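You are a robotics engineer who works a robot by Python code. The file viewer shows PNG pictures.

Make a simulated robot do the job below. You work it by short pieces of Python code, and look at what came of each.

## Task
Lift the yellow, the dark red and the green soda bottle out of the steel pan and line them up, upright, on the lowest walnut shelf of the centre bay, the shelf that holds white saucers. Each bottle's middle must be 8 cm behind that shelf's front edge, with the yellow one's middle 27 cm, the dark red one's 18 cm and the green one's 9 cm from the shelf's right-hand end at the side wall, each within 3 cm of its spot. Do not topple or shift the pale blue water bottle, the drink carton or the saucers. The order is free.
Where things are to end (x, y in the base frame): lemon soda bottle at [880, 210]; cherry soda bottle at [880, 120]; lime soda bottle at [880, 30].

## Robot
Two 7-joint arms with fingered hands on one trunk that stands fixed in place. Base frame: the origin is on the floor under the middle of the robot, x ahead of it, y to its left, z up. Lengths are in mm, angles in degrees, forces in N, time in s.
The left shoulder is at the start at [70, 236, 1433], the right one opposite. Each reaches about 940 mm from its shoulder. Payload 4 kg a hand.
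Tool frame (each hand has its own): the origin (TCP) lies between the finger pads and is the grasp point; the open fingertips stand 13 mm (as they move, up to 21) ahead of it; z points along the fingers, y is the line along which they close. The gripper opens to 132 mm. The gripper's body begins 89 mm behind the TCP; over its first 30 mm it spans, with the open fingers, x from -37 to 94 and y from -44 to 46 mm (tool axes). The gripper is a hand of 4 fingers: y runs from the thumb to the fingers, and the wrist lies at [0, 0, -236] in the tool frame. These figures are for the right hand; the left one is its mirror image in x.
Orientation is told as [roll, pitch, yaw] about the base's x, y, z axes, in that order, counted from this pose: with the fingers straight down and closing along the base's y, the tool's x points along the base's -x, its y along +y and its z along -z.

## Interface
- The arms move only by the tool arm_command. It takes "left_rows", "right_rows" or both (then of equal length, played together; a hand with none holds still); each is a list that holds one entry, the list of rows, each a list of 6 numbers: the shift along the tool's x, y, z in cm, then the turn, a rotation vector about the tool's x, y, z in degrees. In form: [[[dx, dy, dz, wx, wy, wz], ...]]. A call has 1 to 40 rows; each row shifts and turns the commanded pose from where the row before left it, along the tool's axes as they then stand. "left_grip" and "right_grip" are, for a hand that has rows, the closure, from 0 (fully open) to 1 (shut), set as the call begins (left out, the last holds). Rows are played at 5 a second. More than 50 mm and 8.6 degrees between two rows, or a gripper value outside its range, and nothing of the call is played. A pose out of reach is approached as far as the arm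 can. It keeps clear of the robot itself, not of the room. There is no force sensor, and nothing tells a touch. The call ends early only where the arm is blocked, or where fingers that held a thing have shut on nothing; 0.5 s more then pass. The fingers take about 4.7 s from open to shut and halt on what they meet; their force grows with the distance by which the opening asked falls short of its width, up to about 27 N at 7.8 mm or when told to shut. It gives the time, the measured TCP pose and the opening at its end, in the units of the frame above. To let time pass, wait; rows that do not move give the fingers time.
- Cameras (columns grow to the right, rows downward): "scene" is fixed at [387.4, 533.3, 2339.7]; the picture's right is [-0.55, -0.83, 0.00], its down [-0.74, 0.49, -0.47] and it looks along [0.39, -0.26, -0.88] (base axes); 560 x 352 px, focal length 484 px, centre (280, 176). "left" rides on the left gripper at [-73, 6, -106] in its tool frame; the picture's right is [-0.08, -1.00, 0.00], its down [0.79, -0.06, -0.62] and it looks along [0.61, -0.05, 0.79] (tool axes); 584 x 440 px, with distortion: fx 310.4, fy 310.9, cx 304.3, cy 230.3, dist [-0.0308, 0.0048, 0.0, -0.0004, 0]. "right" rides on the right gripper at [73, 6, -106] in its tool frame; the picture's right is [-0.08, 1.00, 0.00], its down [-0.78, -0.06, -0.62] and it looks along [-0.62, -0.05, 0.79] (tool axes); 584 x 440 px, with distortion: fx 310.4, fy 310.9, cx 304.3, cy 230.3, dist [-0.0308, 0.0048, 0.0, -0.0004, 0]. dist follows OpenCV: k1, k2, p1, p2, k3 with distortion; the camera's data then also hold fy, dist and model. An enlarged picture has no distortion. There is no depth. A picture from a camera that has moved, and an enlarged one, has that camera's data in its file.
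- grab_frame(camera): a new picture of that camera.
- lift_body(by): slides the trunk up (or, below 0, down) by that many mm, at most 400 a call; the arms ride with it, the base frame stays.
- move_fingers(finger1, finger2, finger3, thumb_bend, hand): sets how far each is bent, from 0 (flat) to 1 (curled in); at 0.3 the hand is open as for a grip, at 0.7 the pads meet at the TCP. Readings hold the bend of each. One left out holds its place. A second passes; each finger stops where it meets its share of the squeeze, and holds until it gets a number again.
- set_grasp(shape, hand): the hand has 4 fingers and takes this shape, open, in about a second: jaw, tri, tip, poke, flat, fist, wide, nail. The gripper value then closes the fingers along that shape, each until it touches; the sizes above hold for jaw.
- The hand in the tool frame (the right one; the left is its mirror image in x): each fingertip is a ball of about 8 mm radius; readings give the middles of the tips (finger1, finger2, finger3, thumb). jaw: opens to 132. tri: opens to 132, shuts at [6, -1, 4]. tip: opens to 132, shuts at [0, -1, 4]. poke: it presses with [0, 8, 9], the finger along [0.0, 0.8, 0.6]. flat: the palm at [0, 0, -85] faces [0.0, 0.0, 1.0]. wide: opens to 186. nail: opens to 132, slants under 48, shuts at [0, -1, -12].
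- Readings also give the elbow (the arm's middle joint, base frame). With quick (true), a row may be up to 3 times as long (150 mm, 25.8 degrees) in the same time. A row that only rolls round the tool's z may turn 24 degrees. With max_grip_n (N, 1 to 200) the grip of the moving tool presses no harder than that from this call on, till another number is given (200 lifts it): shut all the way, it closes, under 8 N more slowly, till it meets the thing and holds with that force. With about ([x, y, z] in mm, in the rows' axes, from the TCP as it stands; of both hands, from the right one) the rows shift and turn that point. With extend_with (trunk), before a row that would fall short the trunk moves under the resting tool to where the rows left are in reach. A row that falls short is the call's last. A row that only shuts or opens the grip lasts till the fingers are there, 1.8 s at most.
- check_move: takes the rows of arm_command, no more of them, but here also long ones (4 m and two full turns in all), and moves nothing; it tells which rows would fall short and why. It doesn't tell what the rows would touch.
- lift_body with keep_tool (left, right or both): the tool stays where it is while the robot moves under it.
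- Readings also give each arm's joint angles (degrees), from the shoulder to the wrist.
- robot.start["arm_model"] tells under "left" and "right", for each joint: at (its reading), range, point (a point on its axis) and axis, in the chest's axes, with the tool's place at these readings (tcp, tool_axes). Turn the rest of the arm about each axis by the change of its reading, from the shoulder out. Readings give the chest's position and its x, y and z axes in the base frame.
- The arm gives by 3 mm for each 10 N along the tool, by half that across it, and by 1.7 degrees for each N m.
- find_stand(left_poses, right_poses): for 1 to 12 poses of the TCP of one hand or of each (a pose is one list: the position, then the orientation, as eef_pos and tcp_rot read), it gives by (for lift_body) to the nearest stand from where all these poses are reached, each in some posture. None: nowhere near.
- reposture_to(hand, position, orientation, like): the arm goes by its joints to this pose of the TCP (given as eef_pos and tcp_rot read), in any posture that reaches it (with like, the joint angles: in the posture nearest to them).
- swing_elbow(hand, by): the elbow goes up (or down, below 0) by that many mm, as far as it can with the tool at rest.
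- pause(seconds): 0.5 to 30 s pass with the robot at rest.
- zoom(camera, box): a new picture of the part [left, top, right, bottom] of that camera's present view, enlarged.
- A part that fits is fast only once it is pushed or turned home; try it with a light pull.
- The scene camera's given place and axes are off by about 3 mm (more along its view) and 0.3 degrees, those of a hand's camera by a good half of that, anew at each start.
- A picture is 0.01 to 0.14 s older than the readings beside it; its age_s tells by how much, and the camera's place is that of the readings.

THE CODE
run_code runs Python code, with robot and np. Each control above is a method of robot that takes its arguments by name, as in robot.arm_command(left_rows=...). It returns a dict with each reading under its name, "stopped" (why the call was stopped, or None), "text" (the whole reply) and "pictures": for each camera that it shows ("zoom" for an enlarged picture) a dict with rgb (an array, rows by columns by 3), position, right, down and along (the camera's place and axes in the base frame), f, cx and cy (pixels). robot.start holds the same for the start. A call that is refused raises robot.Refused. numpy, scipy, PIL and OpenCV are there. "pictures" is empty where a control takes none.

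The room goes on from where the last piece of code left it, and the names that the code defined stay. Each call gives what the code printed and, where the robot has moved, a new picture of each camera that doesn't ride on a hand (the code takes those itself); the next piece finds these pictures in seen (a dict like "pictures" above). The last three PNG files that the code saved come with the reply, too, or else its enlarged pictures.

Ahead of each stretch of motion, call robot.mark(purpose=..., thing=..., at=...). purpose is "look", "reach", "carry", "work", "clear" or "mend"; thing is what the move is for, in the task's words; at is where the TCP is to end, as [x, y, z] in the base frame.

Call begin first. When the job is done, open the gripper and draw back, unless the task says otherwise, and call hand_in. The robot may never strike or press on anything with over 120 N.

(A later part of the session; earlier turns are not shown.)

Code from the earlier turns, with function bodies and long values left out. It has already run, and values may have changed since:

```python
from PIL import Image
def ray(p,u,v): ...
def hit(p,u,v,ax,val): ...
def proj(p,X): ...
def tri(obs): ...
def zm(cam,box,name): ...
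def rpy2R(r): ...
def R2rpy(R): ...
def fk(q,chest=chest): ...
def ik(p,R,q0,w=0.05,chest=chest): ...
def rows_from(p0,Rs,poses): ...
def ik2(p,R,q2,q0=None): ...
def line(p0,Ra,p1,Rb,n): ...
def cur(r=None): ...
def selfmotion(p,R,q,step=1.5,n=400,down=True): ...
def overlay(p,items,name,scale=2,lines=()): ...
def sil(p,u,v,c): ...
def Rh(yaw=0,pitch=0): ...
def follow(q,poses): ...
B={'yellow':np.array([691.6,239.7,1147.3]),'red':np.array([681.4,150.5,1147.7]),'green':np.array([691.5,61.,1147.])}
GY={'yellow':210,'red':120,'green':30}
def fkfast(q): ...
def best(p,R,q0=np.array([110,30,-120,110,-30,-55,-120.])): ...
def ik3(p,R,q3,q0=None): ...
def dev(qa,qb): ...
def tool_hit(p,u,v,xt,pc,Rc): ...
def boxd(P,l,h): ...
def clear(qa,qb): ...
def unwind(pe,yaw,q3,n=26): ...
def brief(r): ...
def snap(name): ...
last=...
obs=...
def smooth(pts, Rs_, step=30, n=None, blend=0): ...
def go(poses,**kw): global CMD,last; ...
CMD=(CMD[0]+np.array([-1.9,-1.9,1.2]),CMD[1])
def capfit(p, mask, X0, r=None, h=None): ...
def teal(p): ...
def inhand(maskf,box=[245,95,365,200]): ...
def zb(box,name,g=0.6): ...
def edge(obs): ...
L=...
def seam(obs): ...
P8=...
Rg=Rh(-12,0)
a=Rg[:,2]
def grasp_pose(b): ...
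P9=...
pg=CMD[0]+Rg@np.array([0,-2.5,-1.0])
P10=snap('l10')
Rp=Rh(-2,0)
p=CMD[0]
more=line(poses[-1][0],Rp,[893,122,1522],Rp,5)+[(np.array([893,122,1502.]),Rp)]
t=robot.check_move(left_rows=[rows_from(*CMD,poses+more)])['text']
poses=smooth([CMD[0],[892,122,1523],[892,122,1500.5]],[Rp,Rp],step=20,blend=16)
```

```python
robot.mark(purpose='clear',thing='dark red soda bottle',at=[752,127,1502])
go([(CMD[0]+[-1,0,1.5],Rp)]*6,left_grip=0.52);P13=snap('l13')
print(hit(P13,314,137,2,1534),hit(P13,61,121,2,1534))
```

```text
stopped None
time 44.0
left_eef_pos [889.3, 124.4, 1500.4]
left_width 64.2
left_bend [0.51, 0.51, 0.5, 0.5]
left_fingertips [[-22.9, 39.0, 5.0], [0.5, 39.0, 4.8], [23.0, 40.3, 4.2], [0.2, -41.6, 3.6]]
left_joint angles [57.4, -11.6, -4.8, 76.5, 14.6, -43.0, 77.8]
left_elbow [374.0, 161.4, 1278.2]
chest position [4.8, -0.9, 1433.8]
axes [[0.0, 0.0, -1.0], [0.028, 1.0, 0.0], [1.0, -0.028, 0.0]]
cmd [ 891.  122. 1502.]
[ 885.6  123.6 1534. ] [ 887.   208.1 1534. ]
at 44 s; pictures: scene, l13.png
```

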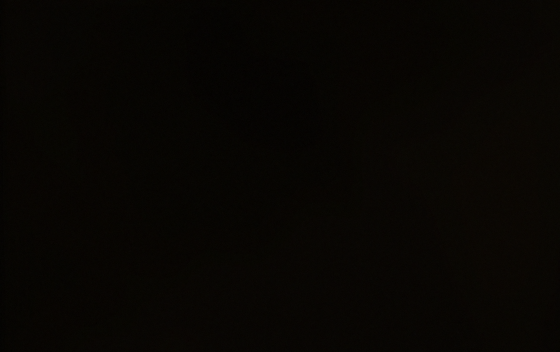

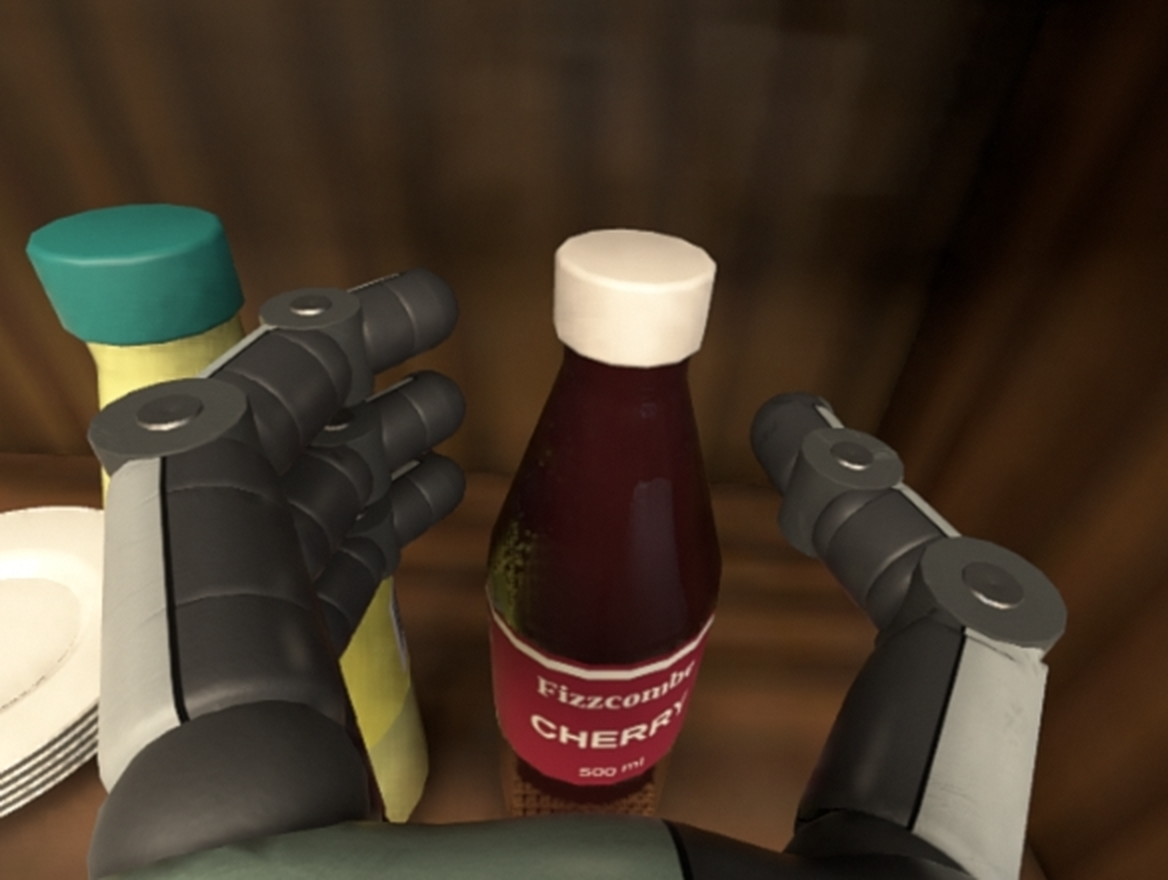

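```python
print(tri(obs['green']+[(P9,509.5,132.5),(P10,502,129.5)]))
g=np.array([691.2,60,1116.5])-3.0*a+0.8*Rg[:,1]
back=CMD[0]-140*CMD[1][:,2]
poses=smooth([CMD[0],back,g-85*a,g],[CMD[1],Rg],step=32,blend=[60,40])
t=robot.check_move(left_rows=[rows_from(*CMD,poses)])['text'];print(len(poses),t)
if t.startswith('every'):
    robot.mark(purpose='reach',thing='green soda bottle',at=[float(v) for v in g])
    go(poses);P14=snap('l14')
    overlay(P14,[(*B[k][:2],1147+dz,r) for k in ('green','blue') for dz,r in ((0,14.1),(-15,14.1),(-85,31))],'l14')
```

```text
(array([ 690.6,   59.7, 1146.9]), [1.213893168115131, 0.4312287156593855, 1.2991730557612067, 0.7188475237918701])
26 every row is in reach
left fingertips at the last pose, as now bent (base frame): [[702.0, 100.0, 1139.0], [702.0, 100.0, 1116.0], [702.0, 101.0, 1093.0], [685.0, 21.0, 1116.0]]
stopped None
time 50.4
left_eef_pos [689.3, 62.4, 1115.4]
left_width 63.6
left_bend [0.51, 0.51, 0.51, 0.5]
left_fingertips [[-22.9, 39.0, 5.0], [0.5, 39.0, 4.8], [23.0, 40.3, 4.2], [0.2, -41.6, 3.6]]
left_joint angles [1.9, -2.2, -17.6, 97.2, 5.7, -9.1, 87.5]
left_elbow [108.9, 214.5, 1087.8]
chest position [3.7, -1.0, 1433.6]
axes [[0.002, -0.0, -1.0], [0.206, 0.979, 0.0], [0.979, -0.206, 0.002]]
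cmd [ 688.4   61.4 1116.5]
at 50 s; pictures: scene, l14.png
```

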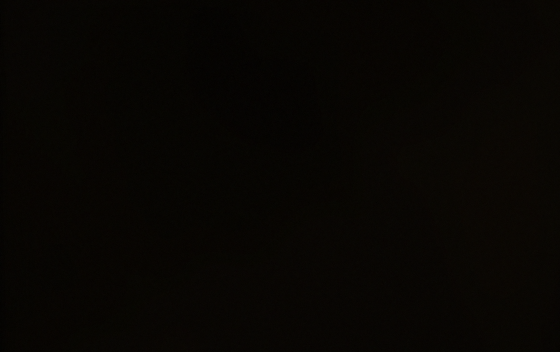

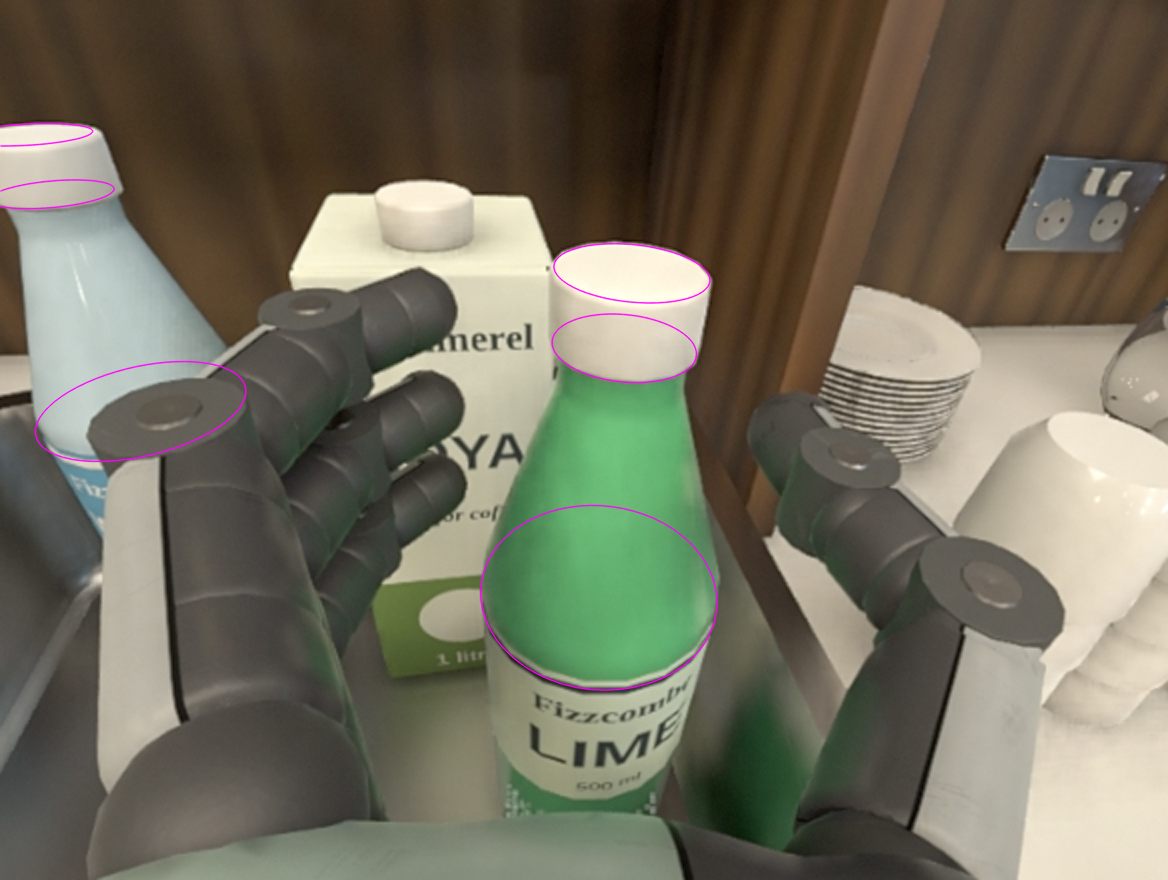

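```python
Rp=Rh(-3,0);p=CMD[0]
poses=smooth([p,[p[0],p[1],1370],[750,39,1530]],[CMD[1],Rp],step=30,blend=80)
more=line(poses[-1][0],Rp,[893,32,1522],Rp,5)+[(np.array([893,32,1501.]),Rp)]
t=robot.check_move(left_rows=[rows_from(*CMD,poses+more)])['text'];print(len(poses),t)
go([CMD]*7,left_grip=1.0,max_grip_n=24);P15=snap('l15')
if t.startswith('every') and 35<last['left_width']<40:
    robot.mark(purpose='carry',thing='green soda bottle',at=[893,32,1502])
    go(poses);P16=snap('l16')
    overlay(P16,[(891,y,1534+dz,r) for y in (210,122) for dz,r in ((0,14.1),(-15,14.1),(-85,31))],'l16',lines=L)
```

```text
20 every row is in reach
left fingertips at the last pose, as now bent (base frame): [[901.0, 72.0, 1524.0], [901.0, 72.0, 1501.0], [901.0, 73.0, 1478.0], [896.0, -9.0, 1501.0]]
stopped None
time 53.7
left_eef_pos [689.2, 62.3, 1115.6]
left_width 36.9
left_bend [0.64, 0.61, 0.58, 0.57]
left_fingertips [[-23.3, 19.5, 5.3], [0.2, 23.9, 4.8], [23.1, 27.3, 6.0], [-0.4, -30.1, 3.1]]
left_joint angles [1.9, -2.2, -17.6, 97.2, 5.7, -9.1, 87.5]
left_elbow [108.9, 214.5, 1087.8]
chest position [3.5, -1.1, 1433.6]
axes [[0.003, -0.001, -1.0], [0.208, 0.978, -0.0], [0.978, -0.208, 0.003]]
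cmd [ 688.4   61.4 1116.5]
stopped None
time 58.8
left_eef_pos [752.3, 39.9, 1530.1]
left_width 36.9
left_bend [0.64, 0.61, 0.58, 0.57]
left_fingertips [[-23.3, 19.5, 5.3], [-0.1, 23.0, 5.1], [23.1, 27.3, 6.0], [-0.4, -30.1, 3.1]]
left_joint angles [53.2, -9.0, -30.6, 100.4, 48.6, -60.5, 66.0]
left_elbow [359.4, 162.3, 1252.4]
chest position [6.1, -0.2, 1432.5]
axes [[-0.003, -0.0, -1.0], [0.052, 0.999, -0.0], [0.999, -0.052, -0.003]]
cmd [ 750.   39. 1530.]
at 59 s; pictures: scene, l15.png, l16.png
```

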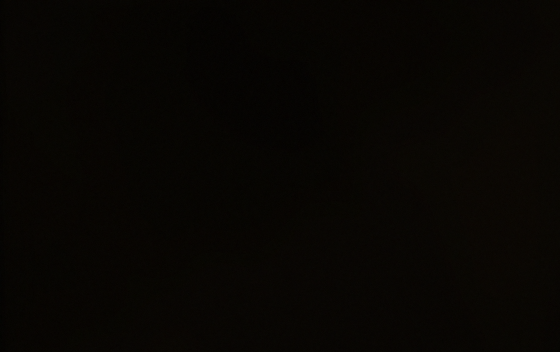

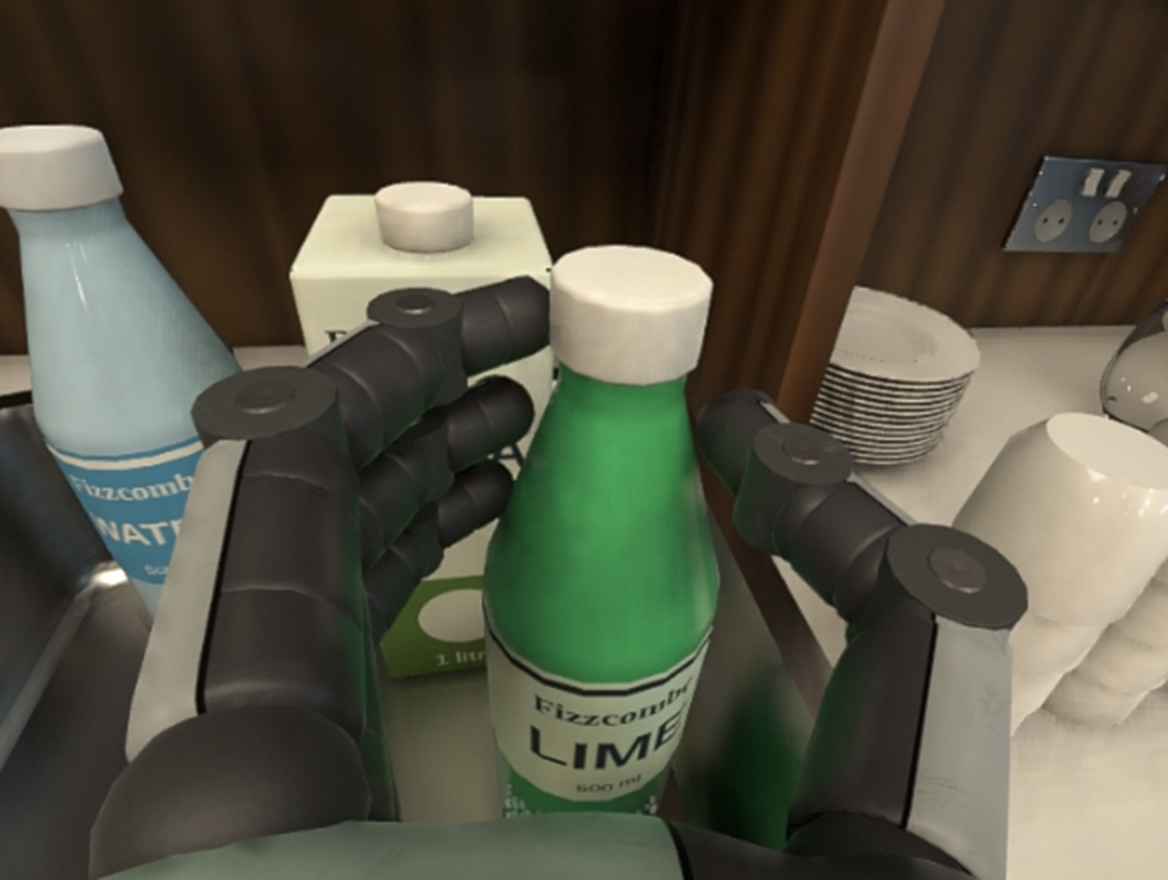

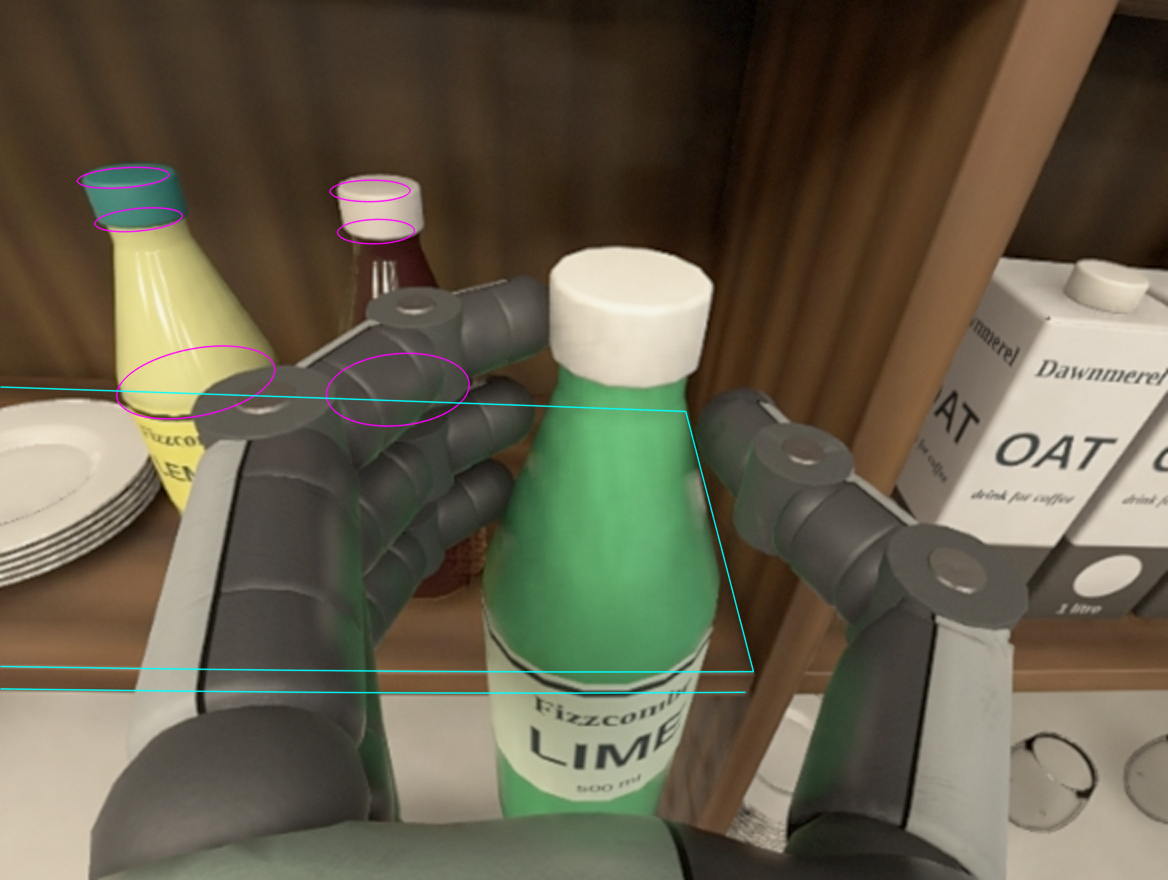

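```python
poses=smooth([CMD[0],[892.5,31.5,1523],[892.5,31.5,1500.5]],[Rp,Rp],step=20,blend=16)
go(poses);P17=snap('l17')
```

```text
stopped None
time 61.4
left_eef_pos [894.0, 32.4, 1504.3]
left_width 36.9
left_bend [0.64, 0.61, 0.58, 0.57]
left_fingertips [[-23.3, 19.5, 5.3], [-0.1, 23.0, 5.1], [23.1, 27.3, 6.0], [-0.4, -30.1, 3.1]]
left_joint angles [61.6, -13.4, -17.4, 68.1, 22.4, -40.4, 84.5]
left_elbow [380.8, 146.0, 1300.5]
chest position [5.8, -0.4, 1432.4]
axes [[0.001, -0.001, -1.0], [0.051, 0.999, -0.001], [0.999, -0.051, 0.001]]
cmd [ 892.5   31.5 1500.5]
at 61 s; pictures: scene, l17.png
```

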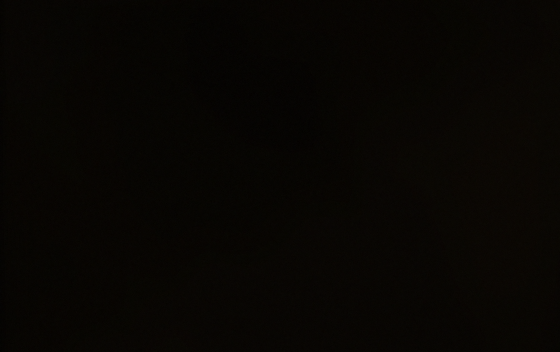

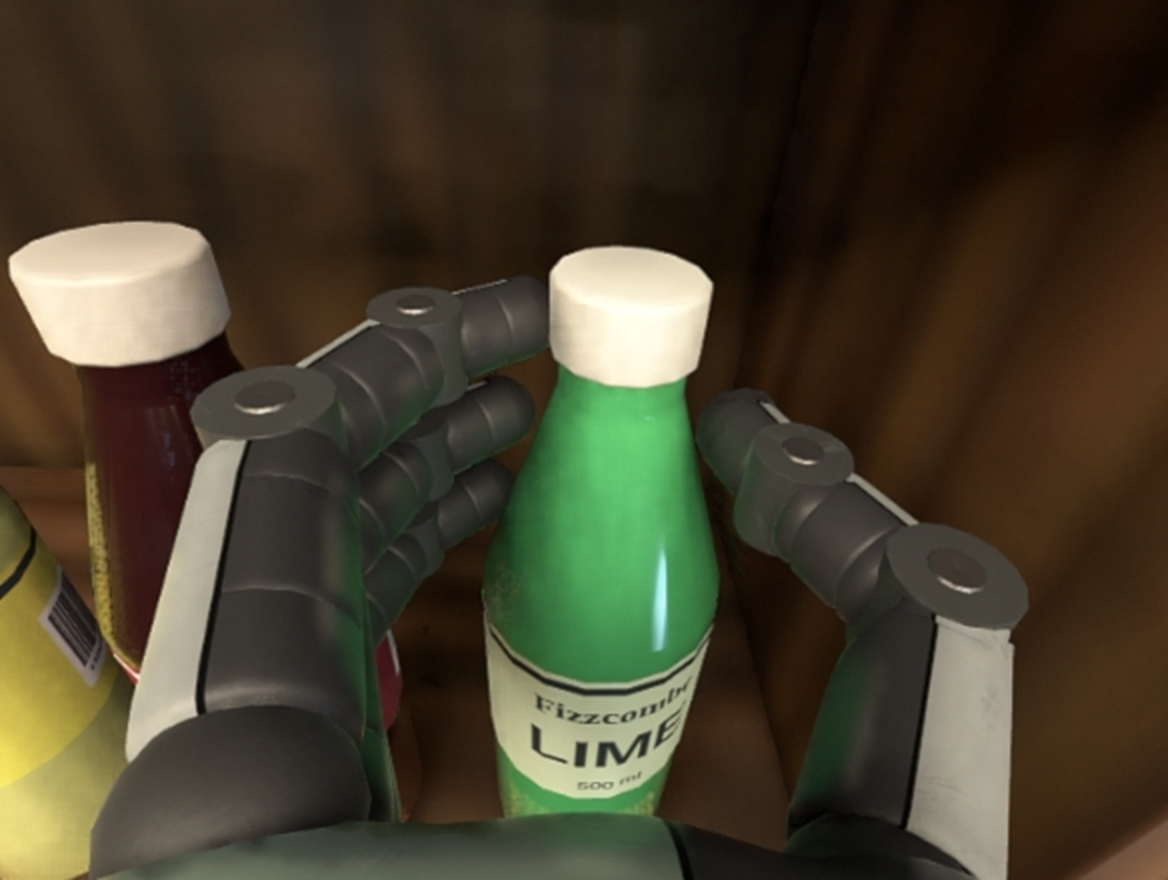

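```python
robot.mark(purpose='clear',thing='green soda bottle',at=[670,110,1480])
go([(CMD[0]+[-0.5,0,1.5],Rp)]*6,left_grip=0.52);P18=snap('l18')
```

```text
stopped None
time 62.9
left_eef_pos [891.8, 32.9, 1502.8]
left_width 63.6
left_bend [0.51, 0.51, 0.51, 0.5]
left_fingertips [[-23.1, 39.6, 4.6], [0.1, 39.4, 5.1], [22.7, 39.8, 5.1], [-0.4, -41.9, 3.8]]
left_joint angles [61.6, -13.4, -17.4, 68.2, 22.6, -40.7, 84.4]
left_elbow [379.1, 149.1, 1298.4]
chest position [5.6, -0.4, 1432.3]
axes [[-0.003, -0.001, -1.0], [0.051, 0.999, -0.001], [0.999, -0.051, -0.003]]
cmd [ 892.    31.5 1502. ]
at 63 s; pictures: scene, l18.png
```

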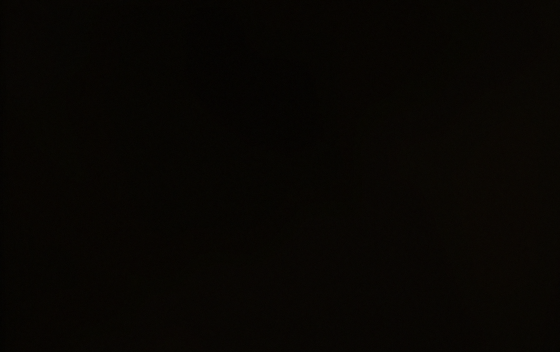

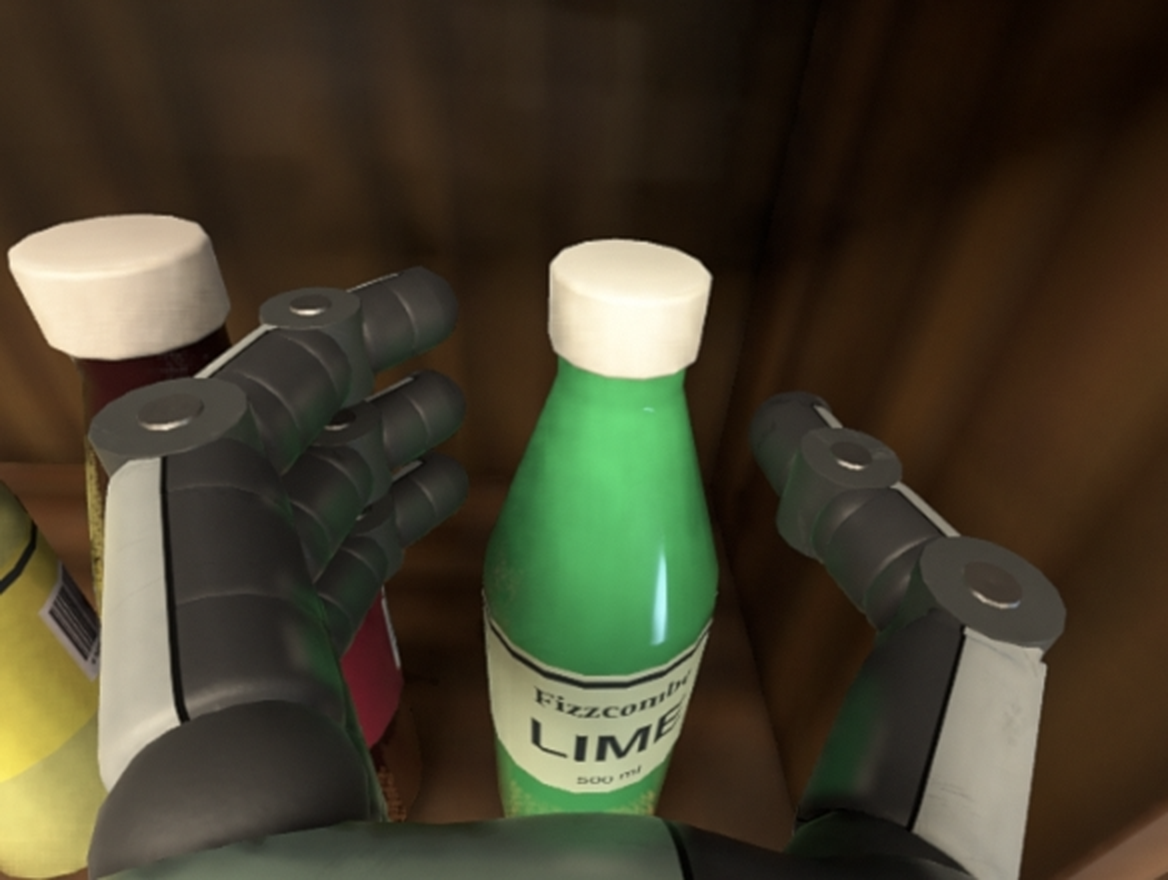

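```python
b1=CMD[0]-110*Rp[:,2];b2=np.array([650,80,1495.])
p1=smooth([CMD[0],b1],[Rp,Rp],step=26);p2=smooth([b1,b2],[Rp,Rp],step=18)
t=robot.check_move(left_rows=[rows_from(*CMD,p1+p2)])['text'];print(t)
robot.mark(purpose='clear',thing='green soda bottle',at=[650,80,1495])
go(p1)
if t.startswith('every'): go(p2,left_grip=0.0)
P19=snap('l19')
PR=robot.grab_frame(camera='right')['pictures']['right']
Image.fromarray(PR['rgb'][::-1,::-1]).resize((1168,880),Image.LANCZOS).save('r1.png')
E1=zm('left',[150,20,400,230],'e1')
```

```text
every row is in reach
left fingertips at the last pose, as now bent (base frame): [[658.0, 120.0, 1518.0], [658.0, 120.0, 1495.0], [658.0, 121.0, 1472.0], [653.0, 39.0, 1495.0]]
stopped None
time 64.6
left_eef_pos [783.1, 38.3, 1501.6]
left_width 63.2
left_bend [0.51, 0.51, 0.51, 0.5]
left_fingertips [[-23.1, 39.6, 4.6], [0.1, 39.4, 5.1], [22.7, 39.8, 5.1], [-0.1, -42.0, 3.6]]
left_joint angles [51.0, -8.5, -28.5, 95.4, 38.7, -55.2, 74.7]
left_elbow [354.2, 168.2, 1239.8]
chest position [4.7, -0.4, 1433.4]
axes [[-0.003, -0.001, -1.0], [0.051, 0.999, -0.002], [0.999, -0.051, -0.003]]
cmd [ 782.2   37.3 1502. ]
stopped None
time 67.2
left_eef_pos [651.4, 81.9, 1495.7]
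left_width 131.1
left_bend [0.3, 0.3, 0.29, 0.31]
left_fingertips [[-22.8, 73.7, 5.7], [-0.3, 74.0, 4.8], [23.1, 74.5, 3.9], [0.5, -75.3, 2.7]]
left_joint angles [47.7, -5.2, -38.8, 122.2, 84.5, -64.2, 33.5]
left_elbow [339.3, 184.1, 1221.5]
chest position [4.3, -0.7, 1433.6]
axes [[-0.002, 0.0, -1.0], [0.052, 0.999, -0.0], [0.999, -0.052, -0.002]]
cmd [ 650.   80. 1495.]
at 67 s; pictures: scene, l19.png, r1.png, e1.png
```

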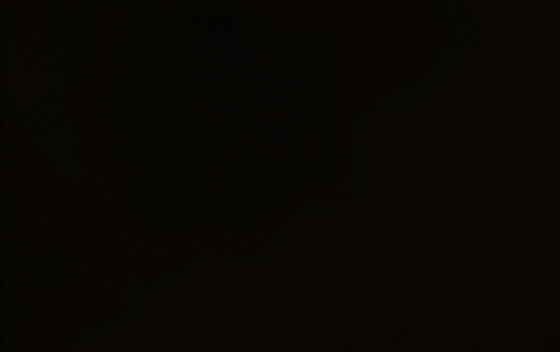

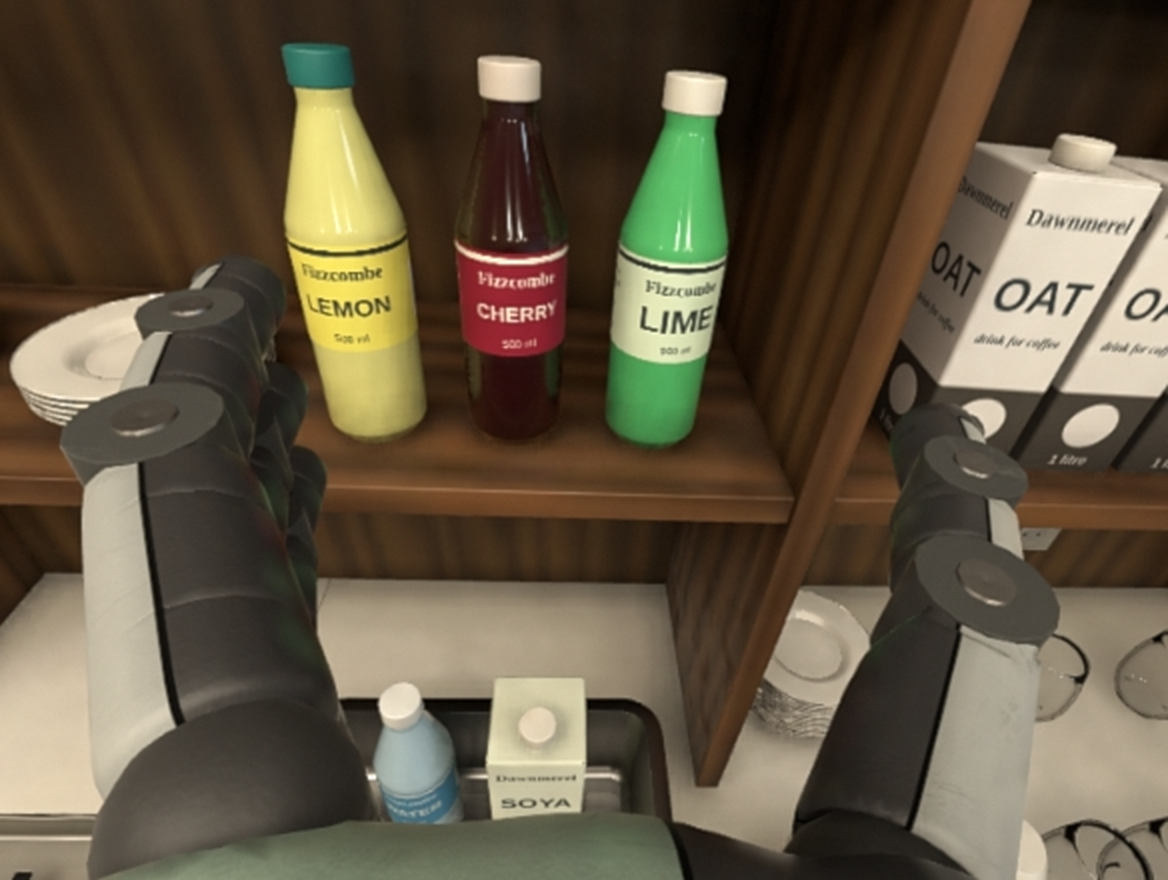

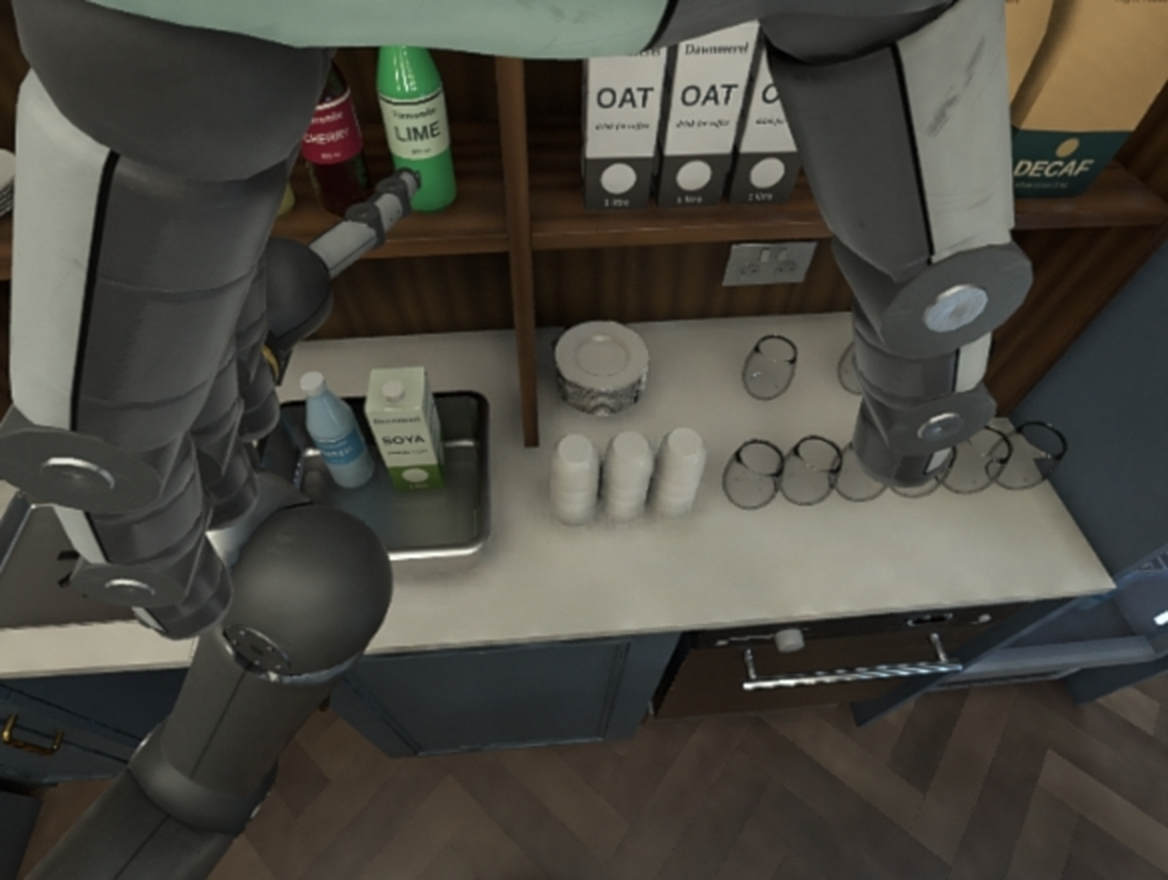

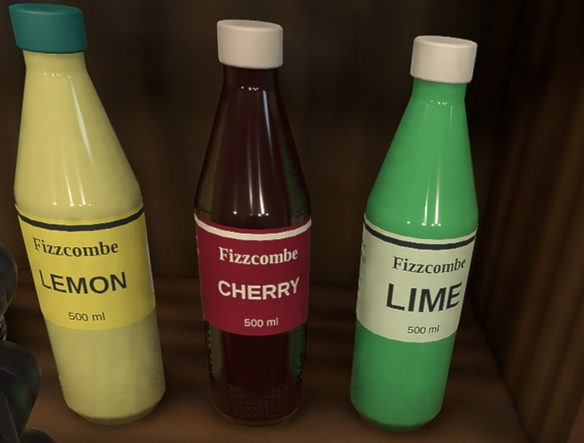

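```python
F={'yellow':[(E1,46,9),(P13,62,116.5),(P16,65,87),(P8,316.5,140)],'red':[(E1,250,25),(P13,318,128.5),(P18,53,121.5)],'green':[(E1,445,41),(P18,315.5,134)]}
for k,o in F.items():
    X,e=tri(o);print(k,X,np.round(e,1),'behind edge',round(X[0]-826),'from wall',round(X[1]+58),'to given',round(np.hypot(X[0]-880,X[1]-GY[k])))
print('blue',hit(P19,200,350.5,2,1147),B['blue'],'carton',hit(P19,269,362,2,1136),B['carton'],'corner',hit(P19,397,249,2,1319))
```

```text
yellow [ 895.6  211.3 1532.7] [1.5 1.7 1.2 0.5] behind edge 70 from wall 269 to given 16
red [ 895.1  120.8 1533.1] [1.2 0.9 0.5] behind edge 69 from wall 179 to given 15
green [ 896.4   28.9 1532.9] [0.1 0.1] behind edge 70 from wall 87 to given 16
blue [ 791.5  197.9 1147. ] [ 791.1  199.6 1147.5] carton [ 779.8   98.5 1136. ] [ 778.9   99.7 1136.2] corner [ 827.6  -58.1 1319. ]
at 67 s; pictures: none, as the robot has not moved
```

Request:
hand_in()

```text
Handed in.
```

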